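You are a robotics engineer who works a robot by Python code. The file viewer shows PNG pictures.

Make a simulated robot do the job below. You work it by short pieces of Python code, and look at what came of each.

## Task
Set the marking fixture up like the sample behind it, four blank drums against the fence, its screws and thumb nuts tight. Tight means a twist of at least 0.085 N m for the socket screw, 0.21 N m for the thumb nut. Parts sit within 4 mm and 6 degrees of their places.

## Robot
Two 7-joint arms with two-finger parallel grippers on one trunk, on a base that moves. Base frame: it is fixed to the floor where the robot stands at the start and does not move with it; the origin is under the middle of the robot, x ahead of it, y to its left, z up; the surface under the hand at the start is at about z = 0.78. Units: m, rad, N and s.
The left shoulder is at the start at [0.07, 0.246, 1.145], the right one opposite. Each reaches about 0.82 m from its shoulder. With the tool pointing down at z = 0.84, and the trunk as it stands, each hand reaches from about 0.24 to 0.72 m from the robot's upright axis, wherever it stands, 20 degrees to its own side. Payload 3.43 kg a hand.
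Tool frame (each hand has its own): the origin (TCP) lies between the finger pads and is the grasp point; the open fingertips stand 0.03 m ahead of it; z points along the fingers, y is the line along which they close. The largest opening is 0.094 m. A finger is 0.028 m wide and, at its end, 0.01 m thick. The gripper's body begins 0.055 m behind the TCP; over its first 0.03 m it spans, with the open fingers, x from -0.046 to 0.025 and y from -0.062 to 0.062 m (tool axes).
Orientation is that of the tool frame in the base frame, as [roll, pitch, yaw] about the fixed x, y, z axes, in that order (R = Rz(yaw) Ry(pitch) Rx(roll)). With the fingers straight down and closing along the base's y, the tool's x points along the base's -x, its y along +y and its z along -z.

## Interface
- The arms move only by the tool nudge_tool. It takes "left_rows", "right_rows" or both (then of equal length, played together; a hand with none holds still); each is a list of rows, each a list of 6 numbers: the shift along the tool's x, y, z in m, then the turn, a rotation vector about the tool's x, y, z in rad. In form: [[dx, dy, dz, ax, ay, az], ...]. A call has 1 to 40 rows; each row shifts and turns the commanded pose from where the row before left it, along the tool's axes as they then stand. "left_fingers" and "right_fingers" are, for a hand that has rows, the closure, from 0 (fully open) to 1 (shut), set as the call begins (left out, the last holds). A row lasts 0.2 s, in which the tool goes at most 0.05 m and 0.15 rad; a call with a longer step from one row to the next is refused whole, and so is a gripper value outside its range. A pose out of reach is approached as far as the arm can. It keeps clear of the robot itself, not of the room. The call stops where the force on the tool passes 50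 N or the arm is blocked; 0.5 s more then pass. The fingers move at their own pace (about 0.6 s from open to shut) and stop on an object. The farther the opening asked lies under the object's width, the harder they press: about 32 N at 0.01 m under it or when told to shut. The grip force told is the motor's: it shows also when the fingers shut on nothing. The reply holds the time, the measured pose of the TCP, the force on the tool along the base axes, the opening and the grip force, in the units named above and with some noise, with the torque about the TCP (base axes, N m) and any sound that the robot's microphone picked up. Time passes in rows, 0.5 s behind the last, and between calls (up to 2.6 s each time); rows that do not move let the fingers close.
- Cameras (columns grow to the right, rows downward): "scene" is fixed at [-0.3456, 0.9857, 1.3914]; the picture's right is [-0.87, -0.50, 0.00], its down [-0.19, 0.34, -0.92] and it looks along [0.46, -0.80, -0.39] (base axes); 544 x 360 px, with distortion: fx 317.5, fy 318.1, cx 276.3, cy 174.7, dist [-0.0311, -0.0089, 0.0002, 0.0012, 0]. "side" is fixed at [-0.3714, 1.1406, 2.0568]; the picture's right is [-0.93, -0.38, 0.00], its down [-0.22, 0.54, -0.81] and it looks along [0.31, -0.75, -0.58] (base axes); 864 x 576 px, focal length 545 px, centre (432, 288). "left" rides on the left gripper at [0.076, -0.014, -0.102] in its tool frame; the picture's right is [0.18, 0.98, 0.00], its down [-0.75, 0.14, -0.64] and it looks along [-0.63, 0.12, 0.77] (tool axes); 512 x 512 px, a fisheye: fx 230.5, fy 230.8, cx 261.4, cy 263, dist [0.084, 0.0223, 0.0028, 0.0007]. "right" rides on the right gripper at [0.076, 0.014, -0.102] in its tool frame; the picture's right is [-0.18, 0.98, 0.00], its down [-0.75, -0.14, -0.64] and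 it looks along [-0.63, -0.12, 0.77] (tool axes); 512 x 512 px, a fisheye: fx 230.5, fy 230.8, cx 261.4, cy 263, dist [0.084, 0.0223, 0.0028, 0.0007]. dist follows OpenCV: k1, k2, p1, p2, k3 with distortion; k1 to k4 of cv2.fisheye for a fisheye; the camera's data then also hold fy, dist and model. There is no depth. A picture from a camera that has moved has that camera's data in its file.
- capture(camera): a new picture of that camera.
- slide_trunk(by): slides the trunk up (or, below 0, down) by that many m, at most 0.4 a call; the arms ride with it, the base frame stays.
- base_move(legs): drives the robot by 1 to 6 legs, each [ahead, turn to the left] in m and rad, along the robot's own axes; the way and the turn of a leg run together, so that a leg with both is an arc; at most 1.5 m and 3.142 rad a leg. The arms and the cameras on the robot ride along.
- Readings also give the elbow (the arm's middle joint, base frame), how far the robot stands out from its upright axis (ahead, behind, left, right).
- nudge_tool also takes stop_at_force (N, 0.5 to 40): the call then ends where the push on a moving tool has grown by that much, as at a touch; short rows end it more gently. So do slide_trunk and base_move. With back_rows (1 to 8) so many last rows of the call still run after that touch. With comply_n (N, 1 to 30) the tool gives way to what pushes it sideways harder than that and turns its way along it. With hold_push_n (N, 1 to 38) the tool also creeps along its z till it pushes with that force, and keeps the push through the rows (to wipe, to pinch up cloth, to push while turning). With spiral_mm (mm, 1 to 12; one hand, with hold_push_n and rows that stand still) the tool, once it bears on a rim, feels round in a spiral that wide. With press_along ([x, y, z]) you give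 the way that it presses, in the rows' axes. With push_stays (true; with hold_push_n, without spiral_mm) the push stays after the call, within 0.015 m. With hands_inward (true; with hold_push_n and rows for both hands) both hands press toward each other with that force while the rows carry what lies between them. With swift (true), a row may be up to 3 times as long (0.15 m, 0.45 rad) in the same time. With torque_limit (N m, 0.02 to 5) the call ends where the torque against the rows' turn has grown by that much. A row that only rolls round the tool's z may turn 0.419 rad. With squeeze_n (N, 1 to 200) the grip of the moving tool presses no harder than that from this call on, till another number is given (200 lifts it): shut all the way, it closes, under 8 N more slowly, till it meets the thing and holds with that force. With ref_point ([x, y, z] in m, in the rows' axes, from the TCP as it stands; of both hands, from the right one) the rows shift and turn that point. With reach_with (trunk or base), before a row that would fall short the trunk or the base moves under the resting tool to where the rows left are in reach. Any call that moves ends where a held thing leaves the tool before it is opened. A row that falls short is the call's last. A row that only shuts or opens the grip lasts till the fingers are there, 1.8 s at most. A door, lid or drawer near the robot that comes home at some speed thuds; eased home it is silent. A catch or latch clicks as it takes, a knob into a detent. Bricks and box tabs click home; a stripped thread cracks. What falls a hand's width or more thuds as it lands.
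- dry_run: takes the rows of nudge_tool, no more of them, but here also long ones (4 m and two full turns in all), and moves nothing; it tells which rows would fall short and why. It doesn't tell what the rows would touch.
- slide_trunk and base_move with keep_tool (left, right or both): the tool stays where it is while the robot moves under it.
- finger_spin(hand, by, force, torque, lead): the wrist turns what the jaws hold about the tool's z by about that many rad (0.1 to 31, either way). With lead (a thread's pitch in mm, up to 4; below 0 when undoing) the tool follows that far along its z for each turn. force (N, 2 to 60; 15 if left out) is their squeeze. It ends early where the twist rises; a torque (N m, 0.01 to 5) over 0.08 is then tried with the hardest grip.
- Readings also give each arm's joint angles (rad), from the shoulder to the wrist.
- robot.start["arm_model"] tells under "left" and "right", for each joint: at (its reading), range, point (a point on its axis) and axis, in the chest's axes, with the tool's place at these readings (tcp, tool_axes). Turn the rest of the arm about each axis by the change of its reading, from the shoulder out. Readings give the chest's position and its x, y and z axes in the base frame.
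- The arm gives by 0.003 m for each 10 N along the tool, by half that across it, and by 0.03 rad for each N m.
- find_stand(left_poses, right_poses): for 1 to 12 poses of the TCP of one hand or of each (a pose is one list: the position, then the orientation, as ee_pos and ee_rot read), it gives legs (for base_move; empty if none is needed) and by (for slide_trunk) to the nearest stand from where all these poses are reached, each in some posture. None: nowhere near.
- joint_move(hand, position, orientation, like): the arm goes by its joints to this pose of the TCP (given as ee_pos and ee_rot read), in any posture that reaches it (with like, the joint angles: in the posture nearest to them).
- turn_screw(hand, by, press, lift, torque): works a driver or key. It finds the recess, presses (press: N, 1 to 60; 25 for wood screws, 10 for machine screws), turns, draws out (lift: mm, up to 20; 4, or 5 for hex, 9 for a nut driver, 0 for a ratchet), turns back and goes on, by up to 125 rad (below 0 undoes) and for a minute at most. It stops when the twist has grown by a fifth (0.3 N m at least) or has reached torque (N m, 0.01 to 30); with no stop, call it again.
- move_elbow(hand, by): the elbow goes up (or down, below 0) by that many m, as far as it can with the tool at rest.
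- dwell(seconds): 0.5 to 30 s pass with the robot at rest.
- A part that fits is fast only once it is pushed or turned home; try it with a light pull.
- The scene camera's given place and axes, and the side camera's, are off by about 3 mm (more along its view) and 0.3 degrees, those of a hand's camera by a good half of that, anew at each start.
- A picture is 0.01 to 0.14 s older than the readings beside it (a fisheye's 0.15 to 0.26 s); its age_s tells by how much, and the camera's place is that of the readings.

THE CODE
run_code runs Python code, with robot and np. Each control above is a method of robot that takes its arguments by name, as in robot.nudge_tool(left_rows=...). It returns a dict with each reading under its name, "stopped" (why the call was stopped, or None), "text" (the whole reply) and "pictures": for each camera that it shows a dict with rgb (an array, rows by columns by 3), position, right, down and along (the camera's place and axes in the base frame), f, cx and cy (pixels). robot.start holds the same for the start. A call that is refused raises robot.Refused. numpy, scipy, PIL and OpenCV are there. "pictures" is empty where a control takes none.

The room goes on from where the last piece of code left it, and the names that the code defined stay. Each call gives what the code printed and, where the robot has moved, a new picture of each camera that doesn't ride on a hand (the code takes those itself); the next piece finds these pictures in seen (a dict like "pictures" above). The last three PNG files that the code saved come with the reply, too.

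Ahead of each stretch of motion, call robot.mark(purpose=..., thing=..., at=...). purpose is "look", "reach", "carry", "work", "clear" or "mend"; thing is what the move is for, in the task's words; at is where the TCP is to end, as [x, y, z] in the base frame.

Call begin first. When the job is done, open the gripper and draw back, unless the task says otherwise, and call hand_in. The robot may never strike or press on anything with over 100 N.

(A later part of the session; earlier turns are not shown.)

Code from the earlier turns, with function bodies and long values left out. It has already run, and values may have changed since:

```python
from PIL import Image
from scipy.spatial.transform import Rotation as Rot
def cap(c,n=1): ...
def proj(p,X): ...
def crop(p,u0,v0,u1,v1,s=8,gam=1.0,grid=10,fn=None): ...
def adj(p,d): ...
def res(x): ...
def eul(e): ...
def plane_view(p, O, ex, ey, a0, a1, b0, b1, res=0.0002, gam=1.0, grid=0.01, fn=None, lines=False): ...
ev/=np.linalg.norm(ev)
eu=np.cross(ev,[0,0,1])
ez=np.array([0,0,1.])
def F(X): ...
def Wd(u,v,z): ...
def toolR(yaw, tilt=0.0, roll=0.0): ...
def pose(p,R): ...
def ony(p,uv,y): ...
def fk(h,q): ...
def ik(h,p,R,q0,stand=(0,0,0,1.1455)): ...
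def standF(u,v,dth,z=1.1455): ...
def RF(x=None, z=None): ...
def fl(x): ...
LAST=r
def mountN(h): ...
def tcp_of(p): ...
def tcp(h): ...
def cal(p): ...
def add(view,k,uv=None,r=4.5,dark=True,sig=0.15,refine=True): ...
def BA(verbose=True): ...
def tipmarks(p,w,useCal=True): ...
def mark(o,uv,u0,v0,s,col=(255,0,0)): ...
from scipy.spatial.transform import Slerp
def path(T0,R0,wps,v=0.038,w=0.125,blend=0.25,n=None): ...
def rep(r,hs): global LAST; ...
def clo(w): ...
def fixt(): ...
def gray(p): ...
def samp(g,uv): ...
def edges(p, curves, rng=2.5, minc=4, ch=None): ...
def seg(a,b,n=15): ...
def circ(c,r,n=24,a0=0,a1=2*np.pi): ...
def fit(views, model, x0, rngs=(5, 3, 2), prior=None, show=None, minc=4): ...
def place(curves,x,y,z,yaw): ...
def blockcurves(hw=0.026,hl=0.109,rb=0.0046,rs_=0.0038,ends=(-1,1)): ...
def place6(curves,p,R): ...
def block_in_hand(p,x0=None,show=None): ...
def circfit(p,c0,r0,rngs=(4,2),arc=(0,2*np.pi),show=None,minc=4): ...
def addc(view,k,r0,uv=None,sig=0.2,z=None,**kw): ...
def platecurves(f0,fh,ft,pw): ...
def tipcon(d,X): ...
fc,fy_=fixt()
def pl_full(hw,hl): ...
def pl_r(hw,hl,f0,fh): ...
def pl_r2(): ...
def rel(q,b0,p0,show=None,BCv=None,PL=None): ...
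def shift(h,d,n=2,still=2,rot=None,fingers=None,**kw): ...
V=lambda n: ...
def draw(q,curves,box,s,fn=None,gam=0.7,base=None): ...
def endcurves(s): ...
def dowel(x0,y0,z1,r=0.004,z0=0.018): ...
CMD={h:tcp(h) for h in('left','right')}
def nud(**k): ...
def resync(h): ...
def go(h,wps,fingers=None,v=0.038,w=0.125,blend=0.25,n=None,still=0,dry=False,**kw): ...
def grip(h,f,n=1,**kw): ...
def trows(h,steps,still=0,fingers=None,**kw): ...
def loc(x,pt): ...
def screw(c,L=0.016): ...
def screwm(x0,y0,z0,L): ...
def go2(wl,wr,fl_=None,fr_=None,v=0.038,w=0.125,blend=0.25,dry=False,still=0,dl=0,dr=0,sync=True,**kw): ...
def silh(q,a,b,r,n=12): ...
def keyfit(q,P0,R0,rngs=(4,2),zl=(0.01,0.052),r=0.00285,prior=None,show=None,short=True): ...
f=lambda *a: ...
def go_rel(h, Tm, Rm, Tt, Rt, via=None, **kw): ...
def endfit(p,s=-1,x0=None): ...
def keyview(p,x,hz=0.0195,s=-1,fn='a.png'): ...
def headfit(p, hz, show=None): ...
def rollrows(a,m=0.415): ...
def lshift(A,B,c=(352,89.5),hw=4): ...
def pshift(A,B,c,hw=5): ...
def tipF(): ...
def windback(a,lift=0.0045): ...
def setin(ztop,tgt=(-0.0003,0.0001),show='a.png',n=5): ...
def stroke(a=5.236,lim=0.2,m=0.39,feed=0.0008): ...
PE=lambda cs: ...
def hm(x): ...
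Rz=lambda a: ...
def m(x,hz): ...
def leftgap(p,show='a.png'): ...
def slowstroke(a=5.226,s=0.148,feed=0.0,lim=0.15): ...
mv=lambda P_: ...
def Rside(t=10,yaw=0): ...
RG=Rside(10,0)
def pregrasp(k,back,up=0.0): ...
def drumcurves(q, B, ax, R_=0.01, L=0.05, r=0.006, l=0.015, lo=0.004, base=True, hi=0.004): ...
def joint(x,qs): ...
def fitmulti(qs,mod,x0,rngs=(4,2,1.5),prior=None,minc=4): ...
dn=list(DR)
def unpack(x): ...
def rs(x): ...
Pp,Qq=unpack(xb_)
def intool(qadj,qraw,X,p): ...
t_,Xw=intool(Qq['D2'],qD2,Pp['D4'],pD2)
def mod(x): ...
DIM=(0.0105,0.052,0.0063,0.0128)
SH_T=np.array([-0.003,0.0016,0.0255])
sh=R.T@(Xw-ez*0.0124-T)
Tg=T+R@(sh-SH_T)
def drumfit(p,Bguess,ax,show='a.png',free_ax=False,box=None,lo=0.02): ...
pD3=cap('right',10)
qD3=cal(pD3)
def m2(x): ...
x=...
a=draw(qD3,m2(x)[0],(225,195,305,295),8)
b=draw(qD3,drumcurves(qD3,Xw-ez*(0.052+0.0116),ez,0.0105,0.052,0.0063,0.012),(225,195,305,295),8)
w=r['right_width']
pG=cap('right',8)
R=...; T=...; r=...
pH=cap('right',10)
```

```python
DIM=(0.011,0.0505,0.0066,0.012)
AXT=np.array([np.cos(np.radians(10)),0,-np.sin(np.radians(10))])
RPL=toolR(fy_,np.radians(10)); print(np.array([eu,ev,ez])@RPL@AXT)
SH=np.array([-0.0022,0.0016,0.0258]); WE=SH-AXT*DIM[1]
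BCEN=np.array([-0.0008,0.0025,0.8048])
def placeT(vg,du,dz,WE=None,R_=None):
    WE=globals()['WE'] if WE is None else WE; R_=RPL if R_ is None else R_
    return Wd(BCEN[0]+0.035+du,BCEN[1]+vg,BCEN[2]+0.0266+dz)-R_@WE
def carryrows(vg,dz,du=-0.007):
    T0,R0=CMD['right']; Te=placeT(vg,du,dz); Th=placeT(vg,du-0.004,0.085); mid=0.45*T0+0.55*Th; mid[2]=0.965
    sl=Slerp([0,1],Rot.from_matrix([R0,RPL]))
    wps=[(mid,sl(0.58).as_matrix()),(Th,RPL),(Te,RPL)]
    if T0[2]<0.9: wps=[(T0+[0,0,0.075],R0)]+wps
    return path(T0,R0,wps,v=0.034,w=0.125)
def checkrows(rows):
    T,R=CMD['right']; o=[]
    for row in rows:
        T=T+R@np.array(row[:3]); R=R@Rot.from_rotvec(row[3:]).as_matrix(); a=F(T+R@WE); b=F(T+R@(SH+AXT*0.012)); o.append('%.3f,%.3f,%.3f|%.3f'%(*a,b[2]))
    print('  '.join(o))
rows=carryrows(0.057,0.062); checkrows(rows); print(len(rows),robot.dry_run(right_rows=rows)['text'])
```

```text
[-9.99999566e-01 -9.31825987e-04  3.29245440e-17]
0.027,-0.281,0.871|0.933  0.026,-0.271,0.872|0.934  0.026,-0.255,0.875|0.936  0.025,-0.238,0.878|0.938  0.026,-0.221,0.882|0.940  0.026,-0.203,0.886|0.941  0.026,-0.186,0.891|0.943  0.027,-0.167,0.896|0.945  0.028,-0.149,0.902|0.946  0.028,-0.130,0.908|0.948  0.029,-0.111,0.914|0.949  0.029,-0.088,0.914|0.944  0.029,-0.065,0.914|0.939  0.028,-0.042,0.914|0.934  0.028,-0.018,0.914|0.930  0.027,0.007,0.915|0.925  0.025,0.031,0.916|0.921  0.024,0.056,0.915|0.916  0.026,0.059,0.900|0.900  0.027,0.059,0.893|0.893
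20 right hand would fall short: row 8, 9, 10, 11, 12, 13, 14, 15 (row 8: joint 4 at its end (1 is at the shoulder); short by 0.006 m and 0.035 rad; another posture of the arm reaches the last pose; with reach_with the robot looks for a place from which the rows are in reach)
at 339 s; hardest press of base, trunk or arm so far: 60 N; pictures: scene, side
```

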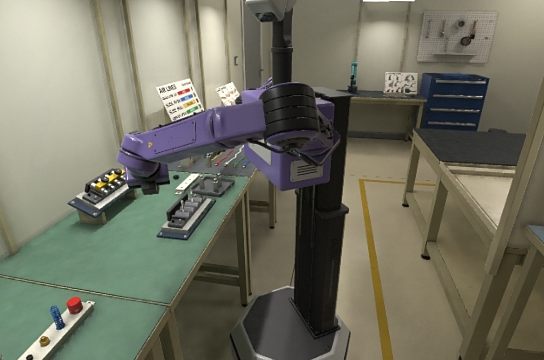

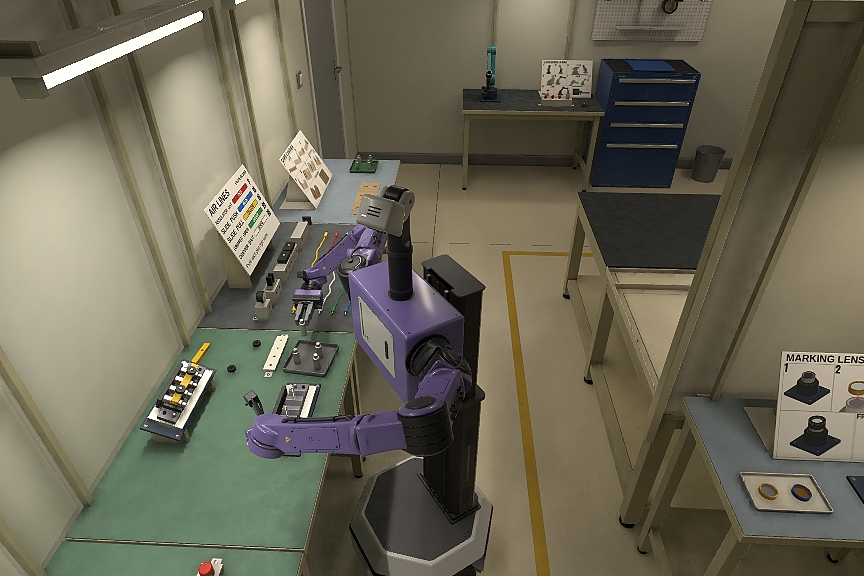

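```python
for q4 in (2.0,2.2,2.35,2.45,2.51):
    a,b,pts=fk('right',[2,0.5,0.7,q4,0,-1,0]); print(q4,np.linalg.norm(pts[5]-pts[1]).round(3))
a,b,pts=fk('right',[2,0.5,0.7,0.1,0,-1,0]); print('max',max(np.linalg.norm(fk('right',[2,0.5,0.7,z,0,-1,0])[2][5]-pts[1]) for z in np.arange(0.04,0.8,0.05)).round(3))
print(LAST['chest position'],LAST['trunk travel left (down, up)'])
def shoulder(stand): x,y,th,z=stand; return np.array([x,y,z])+Rz(th)@np.array([0.0699,-0.2464,0])
for dzT in (0,0.05,0.10):
    S=shoulder((0.105,0.073,0.938,1.149+dzT)); print('trunk',dzT,F(S).round(3),[[round(float(np.linalg.norm(placeT(vg,-0.007,dz)-RPL[:,2]*0.19-S)),3) for dz in(0,0.06)] for vg in(0.057,0.019,-0.019,-0.057)],'bar',np.linalg.norm(Wd(0.392,-0.237,0.81+0.19)-S).round(3),'nut on stud',[round(float(np.linalg.norm(Wd(0,v,0.895+0.19)-S)),3) for v in(0.04,-0.036)])
```

```text
2.0 0.389
2.2 0.338
2.35 0.298
2.45 0.271
2.51 0.254
max 0.627
[0.106, 0.0697, 1.1494] [-0.729, 0.111]
trunk 0 [-0.182 -0.23   1.149] [[0.329, 0.315], [0.296, 0.28], [0.265, 0.247], [0.236, 0.215]] bar 0.593 nut on stud [0.332, 0.273]
trunk 0.05 [-0.182 -0.23   1.199] [[0.348, 0.326], [0.317, 0.293], [0.288, 0.261], [0.262, 0.231]] bar 0.607 nut on stud [0.345, 0.289]
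trunk 0.1 [-0.182 -0.23   1.249] [[0.373, 0.344], [0.345, 0.313], [0.318, 0.283], [0.294, 0.256]] bar 0.625 nut on stud [0.365, 0.312]
at 339 s; hardest press of base, trunk or arm so far: 60 N; pictures: none, as the robot has not moved
```

```python
STAND=(0.105,0.073,0.938,1.149)
def carryrows(vg,dz,du=-0.007,bow=0.075,vv=0.034):
    T0,R0=CMD['right']; Te=placeT(vg,du,dz); Th=placeT(vg,du-0.002,0.068); 
    sl=Slerp([0,1],Rot.from_matrix([R0,RPL])); f0=F(T0); f1=F(Th)
    m1=Wd(f0[0]*0.6+f1[0]*0.4+bow,f0[1]*0.6+f1[1]*0.4,0.94); m2=Wd(f0[0]*0.25+f1[0]*0.75+bow*0.75,f0[1]*0.22+f1[1]*0.78,0.94)
    wps=[(m1,sl(0.36).as_matrix()),(m2,sl(0.76).as_matrix()),(Th,RPL)]+([(Te,RPL)] if dz<0.06 else [])
    if T0[2]<0.9: wps=[(T0+[0,0,0.075],R0)]+wps
    return path(T0,R0,wps,v=vv,w=0.125)
def checkrows(rows,WE_=None):
    T,R=CMD['right']; o=[]; S=shoulder(STAND)
    for row in rows:
        T=T+R@np.array(row[:3]); R=R@Rot.from_rotvec(row[3:]).as_matrix(); a=F(T+R@WE); b=F(T+R@(SH+AXT*0.012)); o.append('%.3f,%.3f,%.3f|%.3f|%.3f'%(*a,b[2],np.linalg.norm(T-R[:,2]*0.19-S)))
    print('  '.join(o))
rows=carryrows(0.057,0.068); checkrows(rows); print(len(rows),robot.dry_run(right_rows=rows)['text'])
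```

```text
0.029,-0.281,0.870|0.933|0.384  0.035,-0.269,0.871|0.933|0.375  0.046,-0.250,0.872|0.933|0.362  0.057,-0.230,0.873|0.933|0.349  0.069,-0.210,0.875|0.933|0.339  0.080,-0.190,0.877|0.933|0.330  0.090,-0.171,0.879|0.932|0.322  0.095,-0.152,0.882|0.931|0.313  0.096,-0.133,0.884|0.929|0.303  0.095,-0.115,0.886|0.927|0.292  0.093,-0.097,0.888|0.925|0.284  0.091,-0.078,0.891|0.923|0.279  0.089,-0.058,0.894|0.922|0.277  0.085,-0.039,0.896|0.919|0.278  0.077,-0.019,0.898|0.916|0.279  0.065,0.001,0.899|0.912|0.282  0.052,0.022,0.899|0.907|0.289  0.037,0.043,0.899|0.903|0.301  0.028,0.055,0.899|0.900|0.310  0.025,0.059,0.899|0.899|0.313
20 every row is in reach
at 339 s; hardest press of base, trunk or arm so far: 60 N; pictures: scene, side
```

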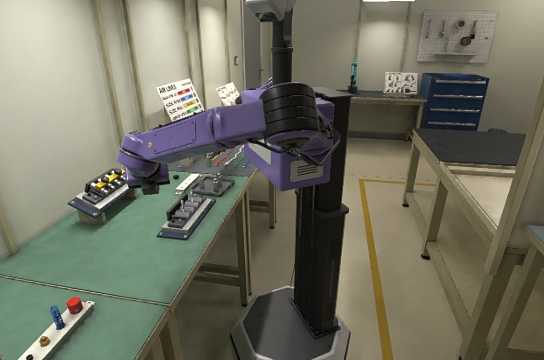

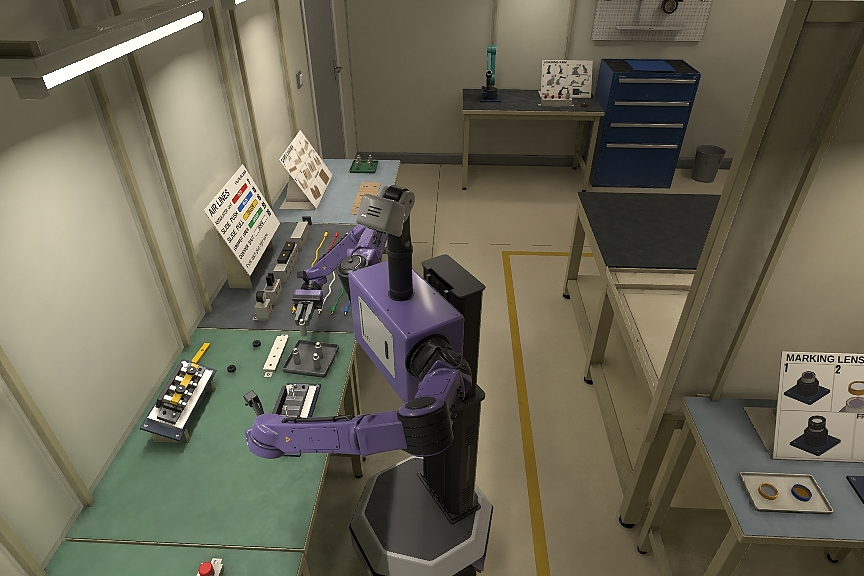

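```python
r=nud(right_rows=rows+[[0.]*6]*3)
pP=cap('right',10); qP=cal(pP); T,R=tcp_of(pP)
Image.fromarray(np.clip(pP['rgb'],0,255).astype(np.uint8)).save('b.png')
BLK=[seg((-0.026,0.078,0.01),(-0.026,0.108,0.01),10),seg((-0.026,0.109,0.01),(0.026,0.109,0.01),14),seg((-0.048,-0.11,0),(-0.048,0.112,0),40),seg((-0.047,0.114,0),(0.047,0.114,0),16)]+[seg((-0.025,v,0.022),(0.025,v,0.022),12) for v in(0.068,0.046,0.030,0.008,-0.008,-0.030,-0.046,-0.068)]
draw(qP,place(BLK,*Wd(*BCEN),fy_)+drumcurves(qP,T+R@WE,R@AXT,*DIM),(150,140,350,300),6,'a.png');
```

```text
t=343.7 stopped=None
 right F=[-0.0298  0.058   0.9253] z=[ 0.174  0.004 -0.985] x=[-0.985  0.005 -0.174] f=[ 0.1 -0.1 -1.9] tq=[-0.05, 0.07, 0.0] w=0.0212 grip=32.1 q=[1.393, 0.693, 1.606, 2.278, -1.159, -2.093, 2.889]
  >> right joints allow a turn about the tool's z of: [0.175, -6.283]
  >> hardest press of base, trunk or arm so far: 60 N
  >> stops so far: 1
  err right [2.2 0.2 0.9] [-3.9 -0.1  6. ]
at 344 s; hardest press of base, trunk or arm so far: 60 N; pictures: scene, side, b.png, a.png
```

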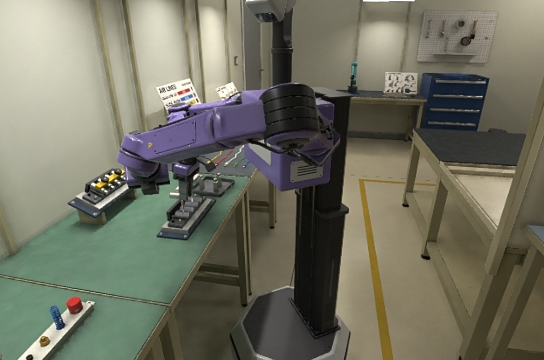

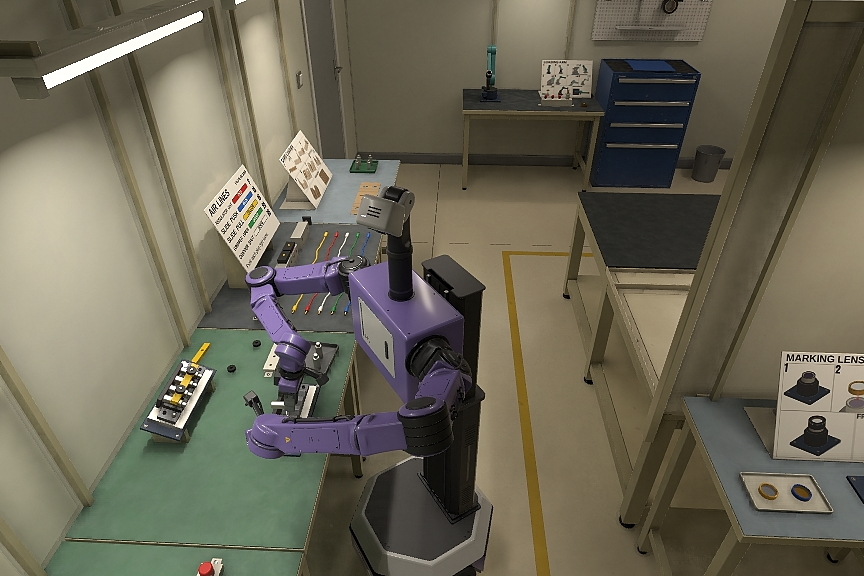

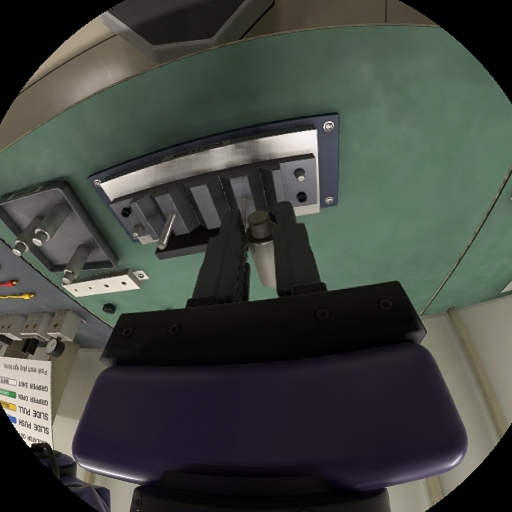

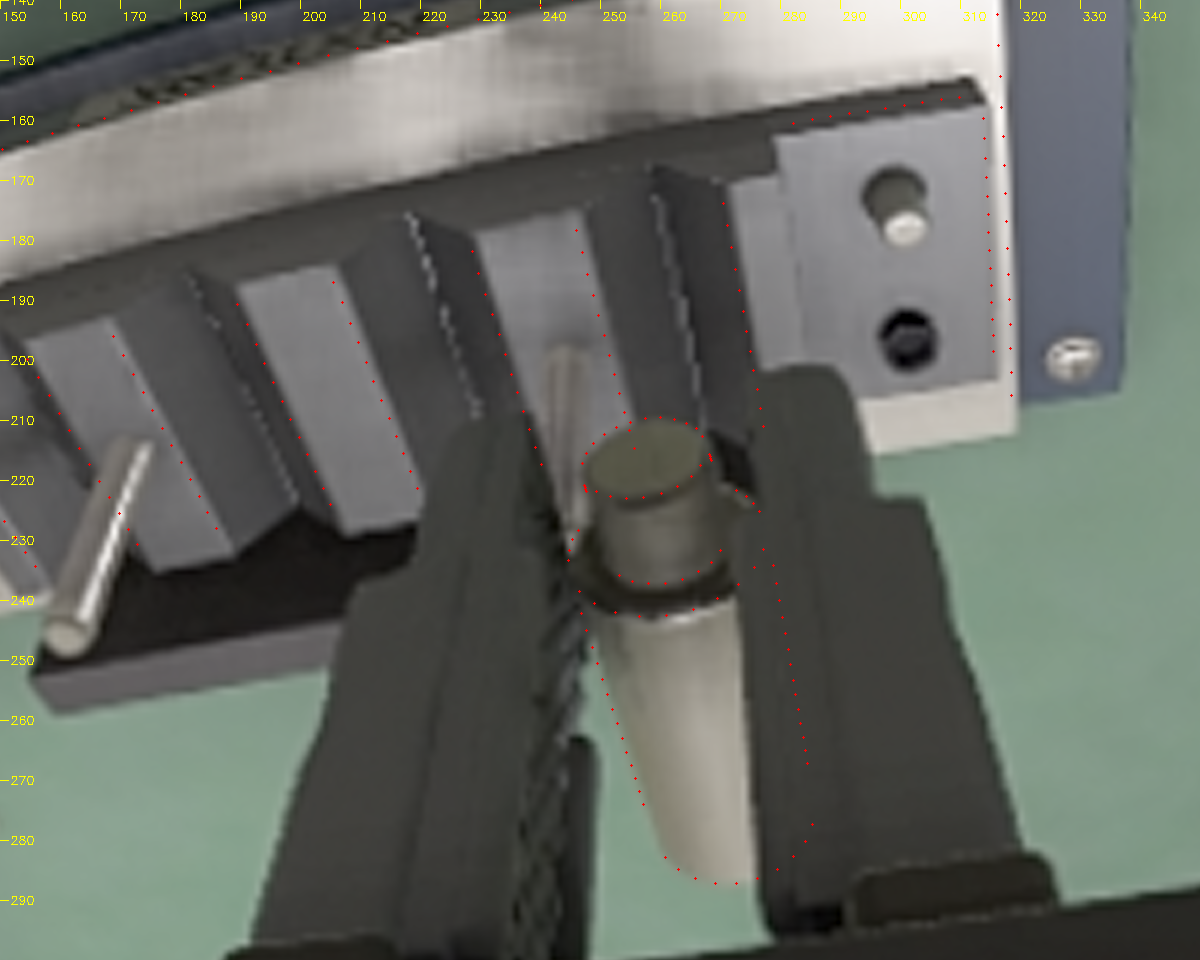

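```python
BLK=[seg((-0.026,0.078,0.01),(-0.026,0.108,0.01),10),seg((-0.025,0.109,0.01),(0.025,0.109,0.01),14),seg((0.026,0.09,0.01),(0.026,0.108,0.01),8),seg((-0.026,-0.108,0.0),(-0.026,0.108,0.0),40)]+[seg((-0.025,v,0.022),(0.005,v,0.022),8) for v in(0.068,0.046,0.030,0.008,-0.008,-0.030,-0.046,-0.068)]+[seg((-0.026,a,0.022),(-0.026,b,0.022),5) for a,b in((0.069,0.075),(0.031,0.045),(-0.007,0.007),(-0.045,-0.031),(-0.075,-0.069))]
def blockfit(p,show='a.png',x0=None):
    q=cal(p); x=fit([q],lambda x:place(BLK,*x),[*Wd(*BCEN),fy_] if x0 is None else x0,rngs=(3.5,2,1.5),show=show); print('block',F(x[:3]).round(4),np.degrees(x[3]-fy_).round(2)); return x
xB=blockfit(pP)
fx=fit([qP],lambda x:place([seg((x[0],-0.07,x[1]),(x[0],-0.02,x[1]),14),seg((x[0]+0.01,-0.07,x[1]),(x[0]+0.01,-0.02,x[1]),14),seg((x[0],-0.075,x[1]-0.012),(x[0],-0.075,x[1]),5)],*xB),[0.035,0.038],rngs=(4,2),show='b.png'); print('fence face, top',fx)
T,R=tcp_of(pP); Xs,As=drumfit(pP,T+R@SH,R@AXT,show='c.png',free_ax=True,lo=0.003)
```

```text
fit rms px 0.3 n 161
block [2.000e-04 3.700e-03 8.054e-01] -0.35
fit rms px 0.54 n 33
fence face, top [0.03503453 0.03593366]
rms 0.22 72
shoulder in tool [-0.0024  0.0015  0.026 ] axis [ 0.963  0.014 -0.268] world [-0.0229  0.0596  0.9001]
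at 344 s; hardest press of base, trunk or arm so far: 60 N; pictures: a.png, b.png, c.png
```

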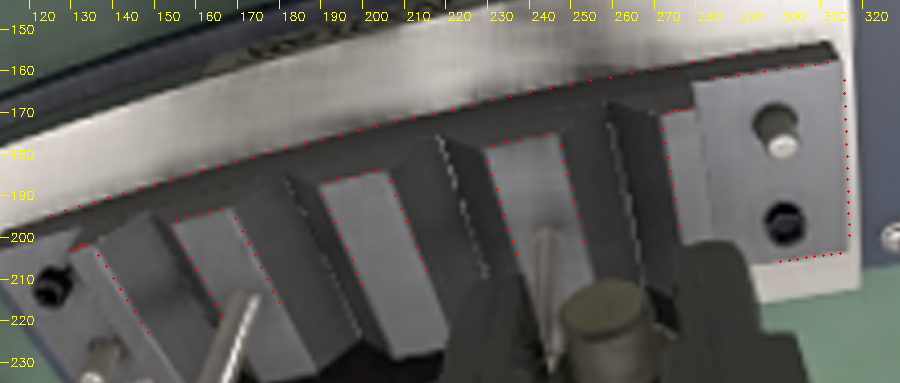

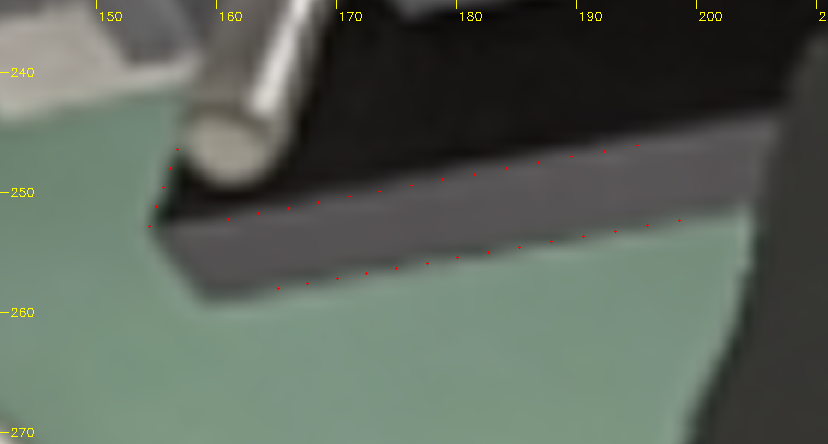

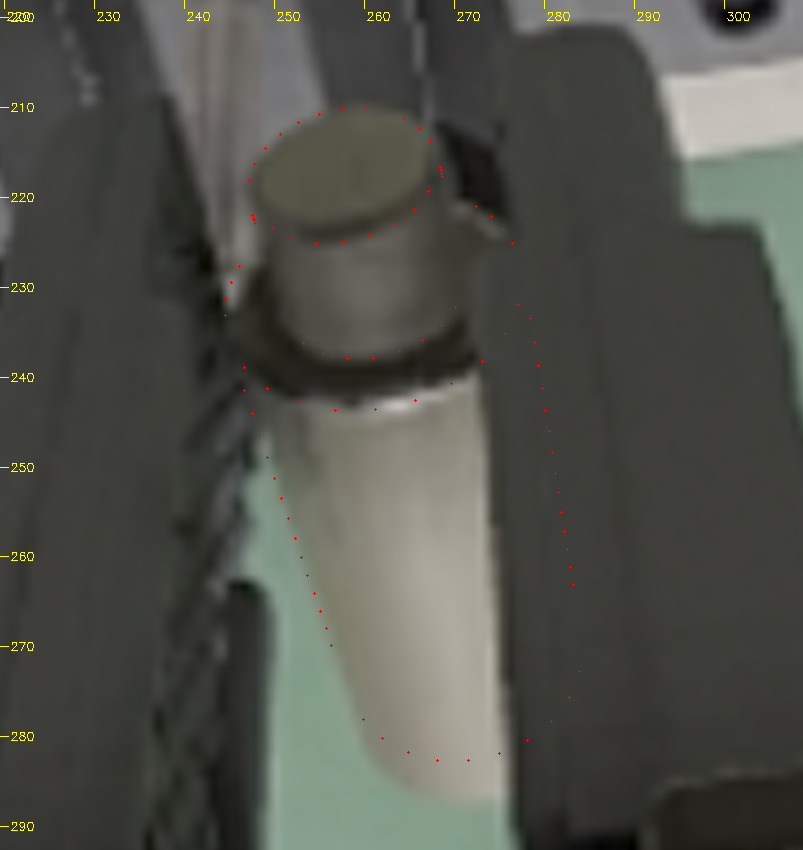

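```python
BCEN=F(xB[:3]); BCEN[0]-=0.0003; BCEN[1]-=0.0004
WE=SH-AXT*0.0515
r=go('right',[(placeT(0.057,-0.005,0.008),RPL)],v=0.025,still=2)
pP=cap('right',8); xB=blockfit(pP,'a.png'); T,R=tcp_of(pP)
def inblock(X,xB): return Rz(xB[3]).T@(X-xB[:3])
print('wide end',inblock(T+R@WE,xB).round(4),'shoulder',inblock(T+R@SH,xB).round(4))
draw(cal(pP),drumcurves(cal(pP),T+R@WE,R@AXT,*DIM),(190,170,330,300),7,'b.png');
```

```text
t=345.2 stopped=None
 right F=[-0.0284  0.0594  0.8645] z=[ 0.172  0.004 -0.985] x=[-0.985  0.004 -0.172] f=[ 0.1 -1.  -1.1] tq=[-0.01, 0.02, 0.02] w=0.0212 grip=32.3 q=[1.243, 0.688, 1.546, 2.222, -1.401, -1.998, 2.806]
  >> right joints allow a turn about the tool's z of: [0.175, -5.934]
  >> hardest press of base, trunk or arm so far: 60 N
  >> stops so far: 1
  err right [-0.1  0.7 -0.5] [-3.9  1.5  4.6]
fit rms px 0.44 n 138
block [-0.0027  0.0049  0.8064] -0.08
wide end [0.0324 0.056  0.0331] shoulder [-0.0191  0.0562  0.0332]
at 345 s; hardest press of base, trunk or arm so far: 60 N; pictures: scene, side, a.png, b.png
```

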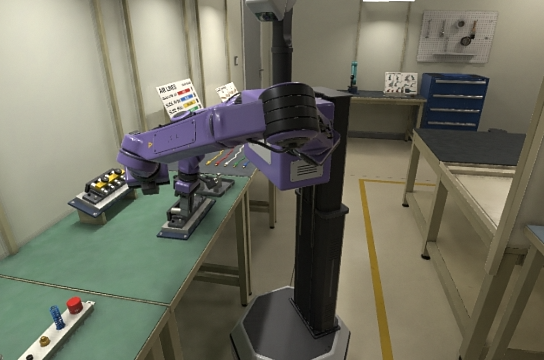

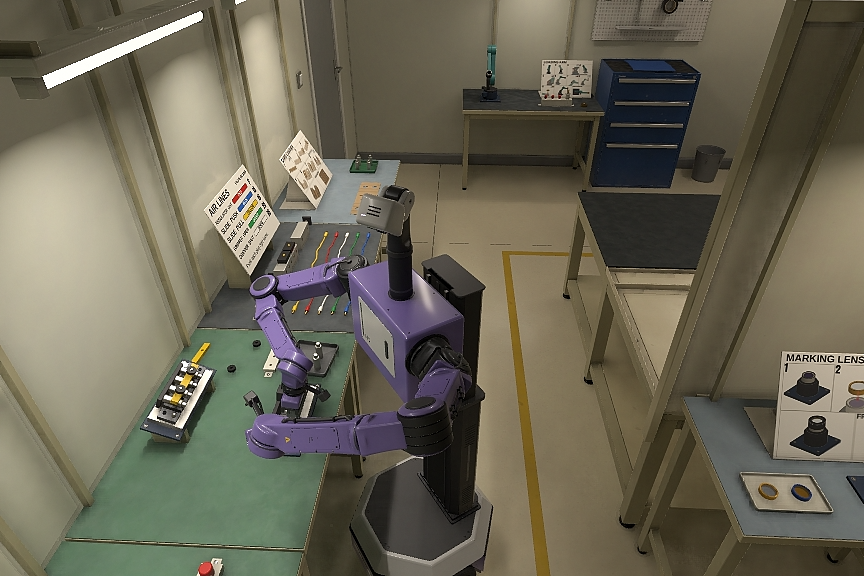

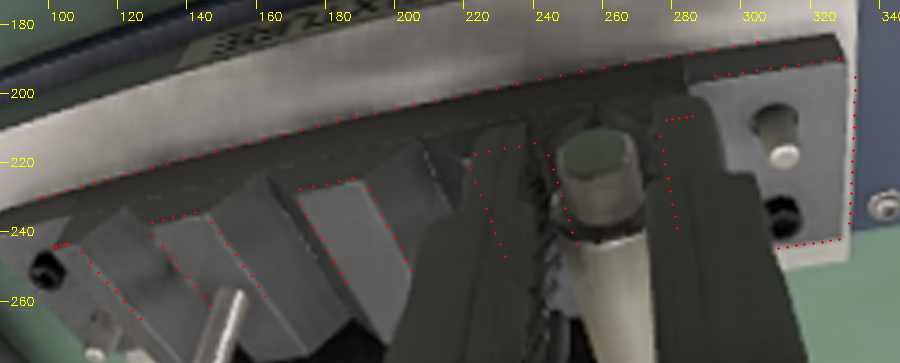

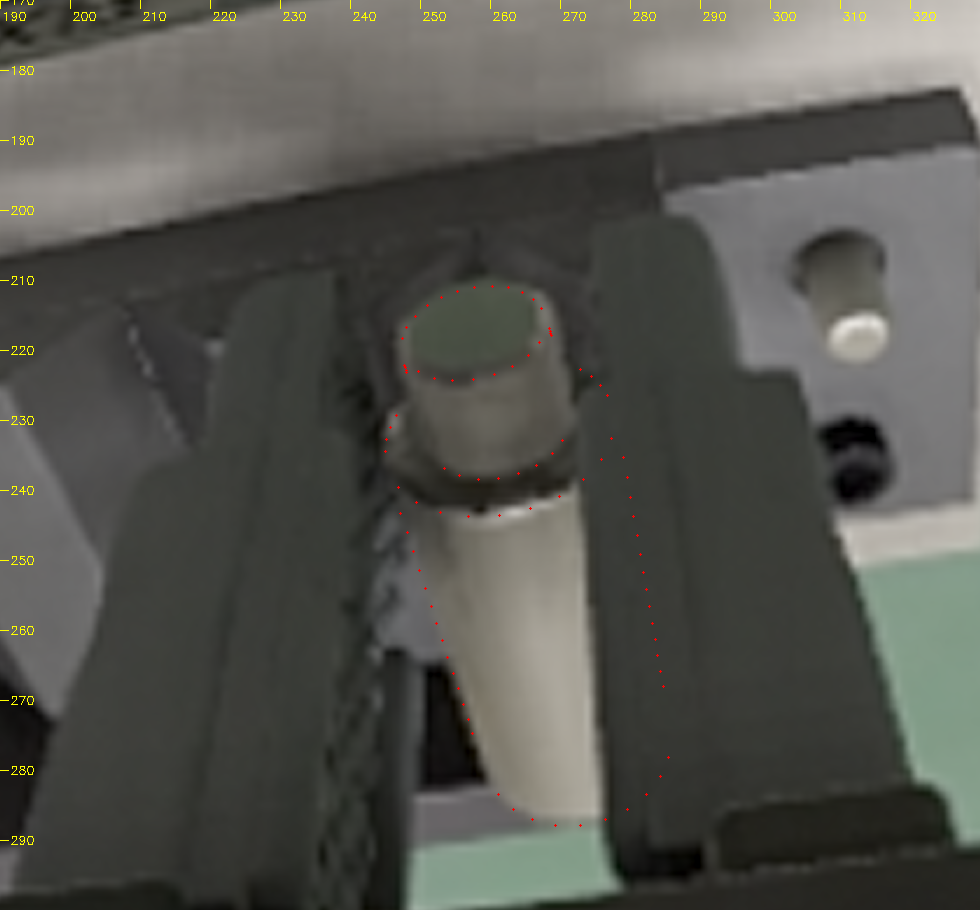

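```python
def wrows(h,d,n): 
    R=CMD[h][1]; a=R.T@np.array(d)/n; return [[float(a[0]),float(a[1]),float(a[2]),0,0,0]]*n
r=nud(right_rows=wrows('right',ev*0.0008-ez*0.002,1)+wrows('right',-ez*0.0075,3),stop_at_force=2.5)
T,R=tcp('right'); print('shoulder',inblock(T+R@SH,xB).round(4))
r=nud(right_rows=wrows('right',eu*0.002+ez*0.0005,1)+wrows('right',eu*0.006,4)+[[0.]*6]*2,stop_at_force=3)
pP=cap('right',8); xB=blockfit(pP,'a.png',xB); T,R=tcp_of(pP)
print('wide end',inblock(T+R@WE,xB).round(4),'shoulder',inblock(T+R@SH,xB).round(4))
draw(cal(pP),drumcurves(cal(pP),T+R@WE,R@AXT,*DIM),(190,170,330,300),7,'b.png');
```

```text
t=346.6 stopped=stopped in row 4 (right hand): the force on the tool changed by as much as was asked; the commanded pose now lies on the row's line, as far along as the tool got
 right F=[-0.0279  0.0608  0.8599] z=[ 0.174  0.002 -0.985] x=[-0.985  0.004 -0.174] f=[-0.6  0.5 -1.2] tq=[-0.02, 0.06, -0.01] w=0.0212 grip=31.7 q=[1.225, 0.679, 1.557, 2.21, -1.41, -2.007, 2.805]
  >> right joints allow a turn about the tool's z of: [0.175, -5.934]
  >> hardest press of base, trunk or arm so far: 60 N
  >> stops so far: 1
  >> stopped in row 4 (right hand): the force on the tool changed by as much as was asked; the commanded pose now lies on the row's line, as far along as the tool got
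  err right [0.5 1.  4.5] [-1.  -0.9  3.8]
shoulder [-0.0185  0.0575  0.0285]
t=347.9 stopped=stopped in row 4 (right hand): the force on the tool changed by as much as was asked; the commanded pose now lies on the row's line, as far along as the tool got
 right F=[-0.0269  0.0606  0.8621] z=[ 0.166  0.003 -0.986] x=[-0.986  0.002 -0.166] f=[-1.   0.1 -2.2] tq=[-0.02, 0.1, -0.06] w=0.0212 grip=31.6 q=[1.229, 0.686, 1.559, 2.21, -1.405, -1.998, 2.791]
  >> right joints allow a turn about the tool's z of: [0.175, -5.934]
  >> hardest press of base, trunk or arm so far: 60 N
  >> stops so far: 1
  >> stopped in row 4 (right hand): the force on the tool changed by as much as was asked; the commanded pose now lies on the row's line, as far along as the tool got
  err right [-7.  -0.2  1.8] [-2.   7.2  1.1]
fit rms px 0.38 n 141
block [-0.0028  0.0043  0.808 ] -0.06
wide end [0.0339 0.0579 0.0287] shoulder [-0.0176  0.0579  0.029 ]
at 348 s; hardest press of base, trunk or arm so far: 60 N; pictures: scene, side, a.png, b.png
```

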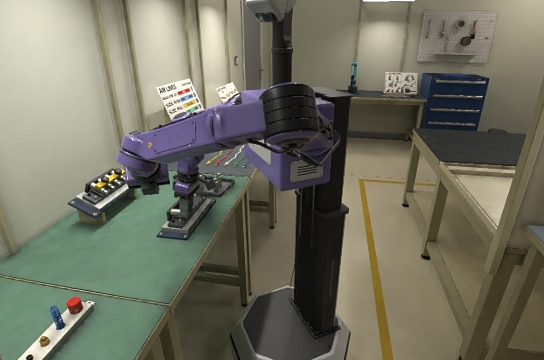

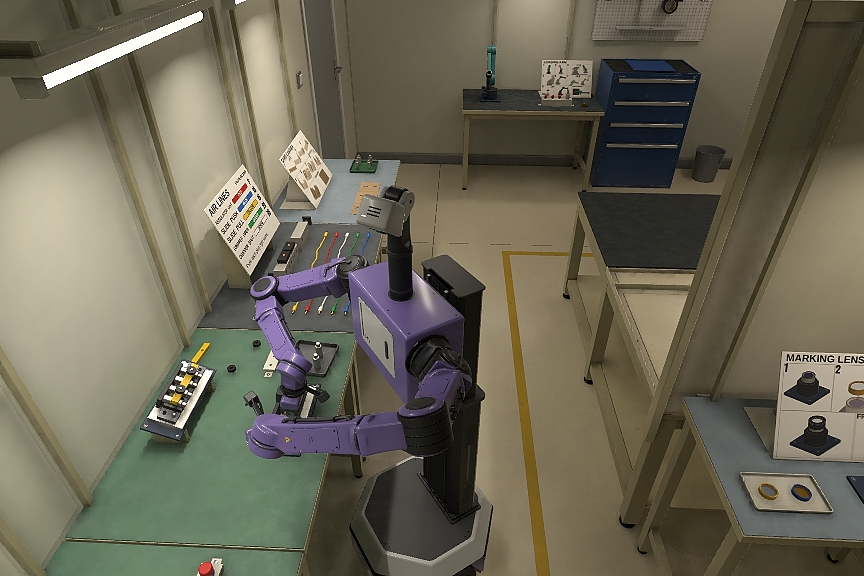

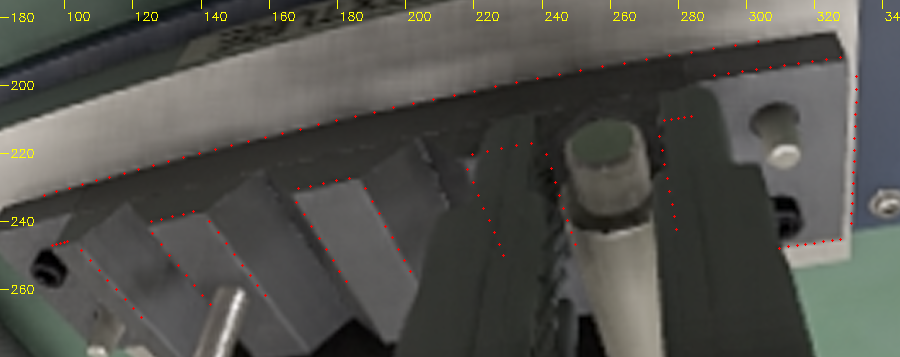

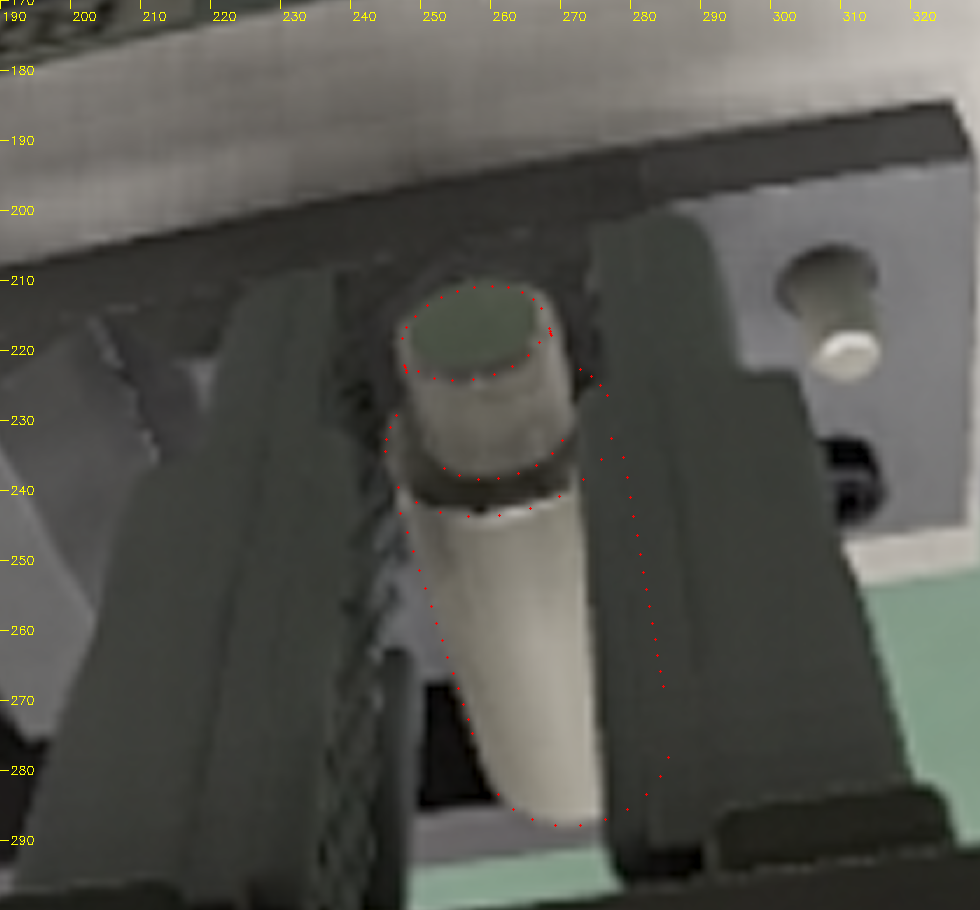

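```python
T0,R0=CMD['right']; robot.mark(purpose='clear',thing='blank drum',at=[float(a) for a in T0+ez*0.07])
grip('right',clo(0.028),1)
r=go('right',[(T0+ez*0.02-eu*0.003,RPL),(T0+ez*0.066-eu*0.004,RPL)],v=0.03,still=2)
pP=cap('right',10); qP=cal(pP); xB=blockfit(pP,None)
def lying(q,xB,vg,show='a.png',L=0.052):
    Rb=Rz(xB[3]); ax=Rb@np.array([-1.,0,0]); B=lambda x:xB[:3]+Rb@np.array([x[0],vg+x[1],0.0266+x[2]])
    mod=lambda x:[drumcurves(q,B(x)-ax*L,ax,0.011,L,0.0066,0.012,base=False,lo=0.03)]
    x=fitmulti([q],mod,[-0.017,0,0],rngs=(3,2,1.5),prior=[0.01,0.0005,0.0002]); print('shoulder u,dv,dz',x.round(4))
    cs=drumcurves(q,B(x)-ax*L,ax,0.011,L,0.0066,0.012); uv=np.vstack([proj(q,X) for X,_ in cs]); c=uv.mean(0)
    if show: draw(q,cs,(c[0]-40,c[1]-40,c[0]+40,c[1]+40),11,show,gam=0.6)
    return x
lying(qP,xB,0.057); crop(cal(cap('left',8)),250,120,330,200,11,0.6,10,'b.png');
```

```text
t=348.5 stopped=None
 right F=[-0.0282  0.06    0.8618] z=[ 0.166  0.004 -0.986] x=[-0.986  0.002 -0.166] f=[-0.8 -0.5  0.5] tq=[0.05, -0.01, 0.01] w=0.0279 grip=0.1 q=[1.229, 0.689, 1.557, 2.211, -1.405, -1.997, 2.789]
  >> right joints allow a turn about the tool's z of: [0.175, -5.934]
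  >> hardest press of base, trunk or arm so far: 60 N
  >> stops so far: 1
  err right [-1.4 -0.6 -0.3] [-2.9  6.4  0.8]
t=350.0 stopped=None
 right F=[-0.0307  0.0608  0.9281] z=[ 0.177 -0.003 -0.984] x=[-0.984  0.001 -0.177] f=[ 0.3 -0.9 -0.6] tq=[0.01, -0.03, 0.0] w=0.0279 grip=0.1 q=[1.421, 0.675, 1.585, 2.265, -1.147, -2.086, 2.889]
  >> right joints allow a turn about the tool's z of: [0.175, -6.283]
  >> hardest press of base, trunk or arm so far: 60 N
  >> stops so far: 1
  err right [ 0.2  0.2 -0. ] [ 3.1 -3.4  1.9]
fit rms px 0.33 n 161
block [-0.0014  0.003   0.8072] -0.33
rms 0.33 85
shoulder u,dv,dz [-0.0217  0.0008  0.0055]
at 350 s; hardest press of base, trunk or arm so far: 60 N; pictures: scene, side, a.png, b.png
```

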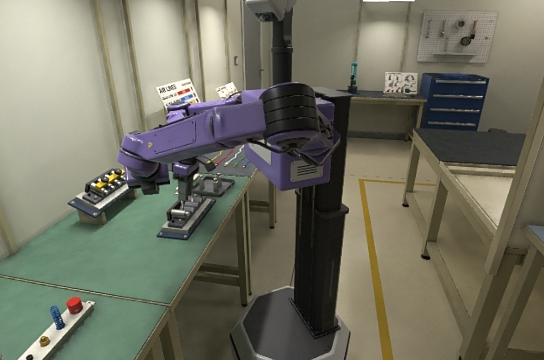

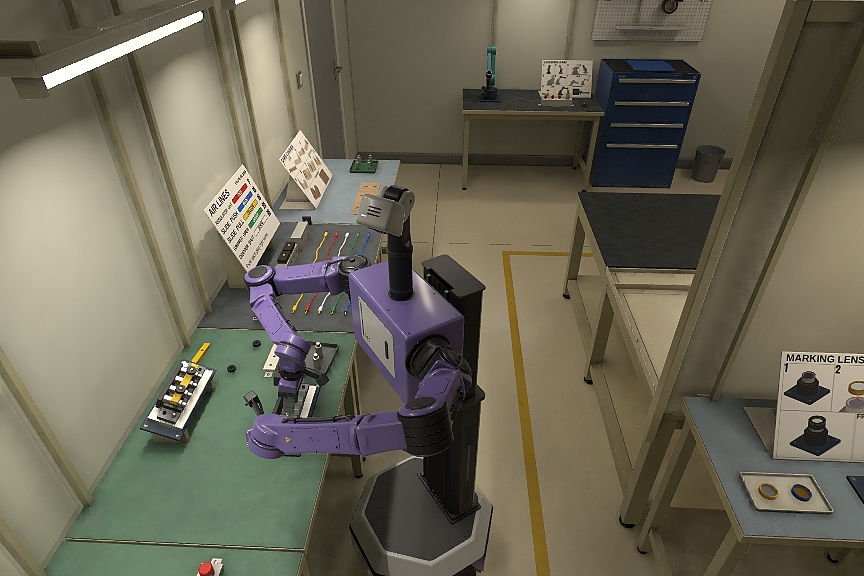

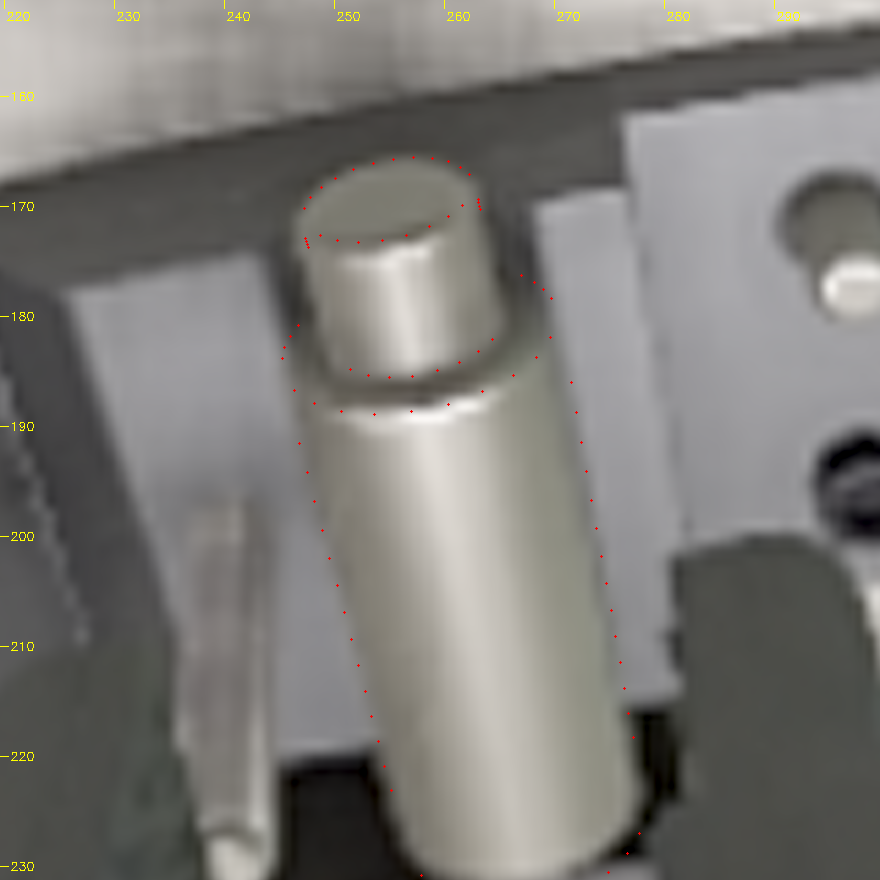

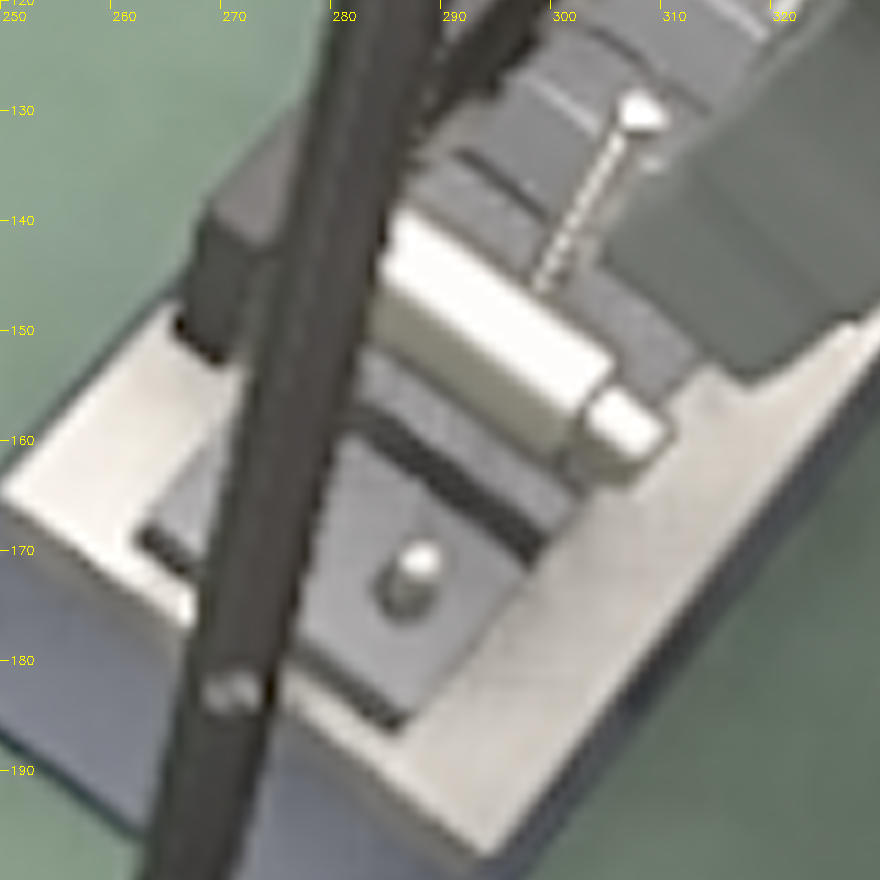

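```python
def lying(q,xB,vg,show='a.png',box=None):
    Rb=Rz(xB[3]); ax=Rb@np.array([-1.,0,0])
    def cs_(x,base=True):
        B=xB[:3]+Rb@np.array([x[2],vg+x[1],0.011+x[3]*2**0.5]); return drumcurves(q,B,ax,x[3],x[2]-x[0],x[4],x[5],base=base,lo=0.012)
    x=fitmulti([q],lambda x:[cs_(x)],[-0.018,0,0.0345,0.011,0.0066,0.012],rngs=(3,2,1.5),prior=[0.01,0.001,0.01,0.001,0.001,0.002]); print('shoulder u, dv, wide end u, R, r, l',x.round(4))
    cs=cs_(x)+place([seg((0.035,vg-0.02,0.036),(0.035,vg+0.018,0.036),20)],*xB); uv=np.vstack([proj(q,X) for X,_ in cs]); c=uv.mean(0)
    if show: draw(q,cs,box or (c[0]-40,c[1]-40,c[0]+40,c[1]+45),11,show,gam=0.6)
    return x
lying(qP,xB,0.057)
fx=fit([qP],lambda x:place([seg((x[0],-0.07,x[1]),(x[0],-0.03,x[1]),14),seg((x[0]+0.01,-0.07,x[1]),(x[0]+0.01,-0.03,x[1]),14),seg((x[0],-0.075,x[1]-0.012),(x[0],-0.075,x[1]),5)],*xB),[0.035,0.036],rngs=(3,2)); print('fence face, top',fx)
# the sample's drums and fence for comparison
crop(cal(pH),370,30,512,170,7,0.7,10,'b.png');
```

```text
rms 0.27 98
shoulder u, dv, wide end u, R, r, l [-0.0194  0.0003  0.0313  0.0115  0.0074  0.0113]
fit rms px 0.47 n 33
fence face, top [0.03497388 0.03615811]
at 350 s; hardest press of base, trunk or arm so far: 60 N; pictures: a.png, b.png
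```

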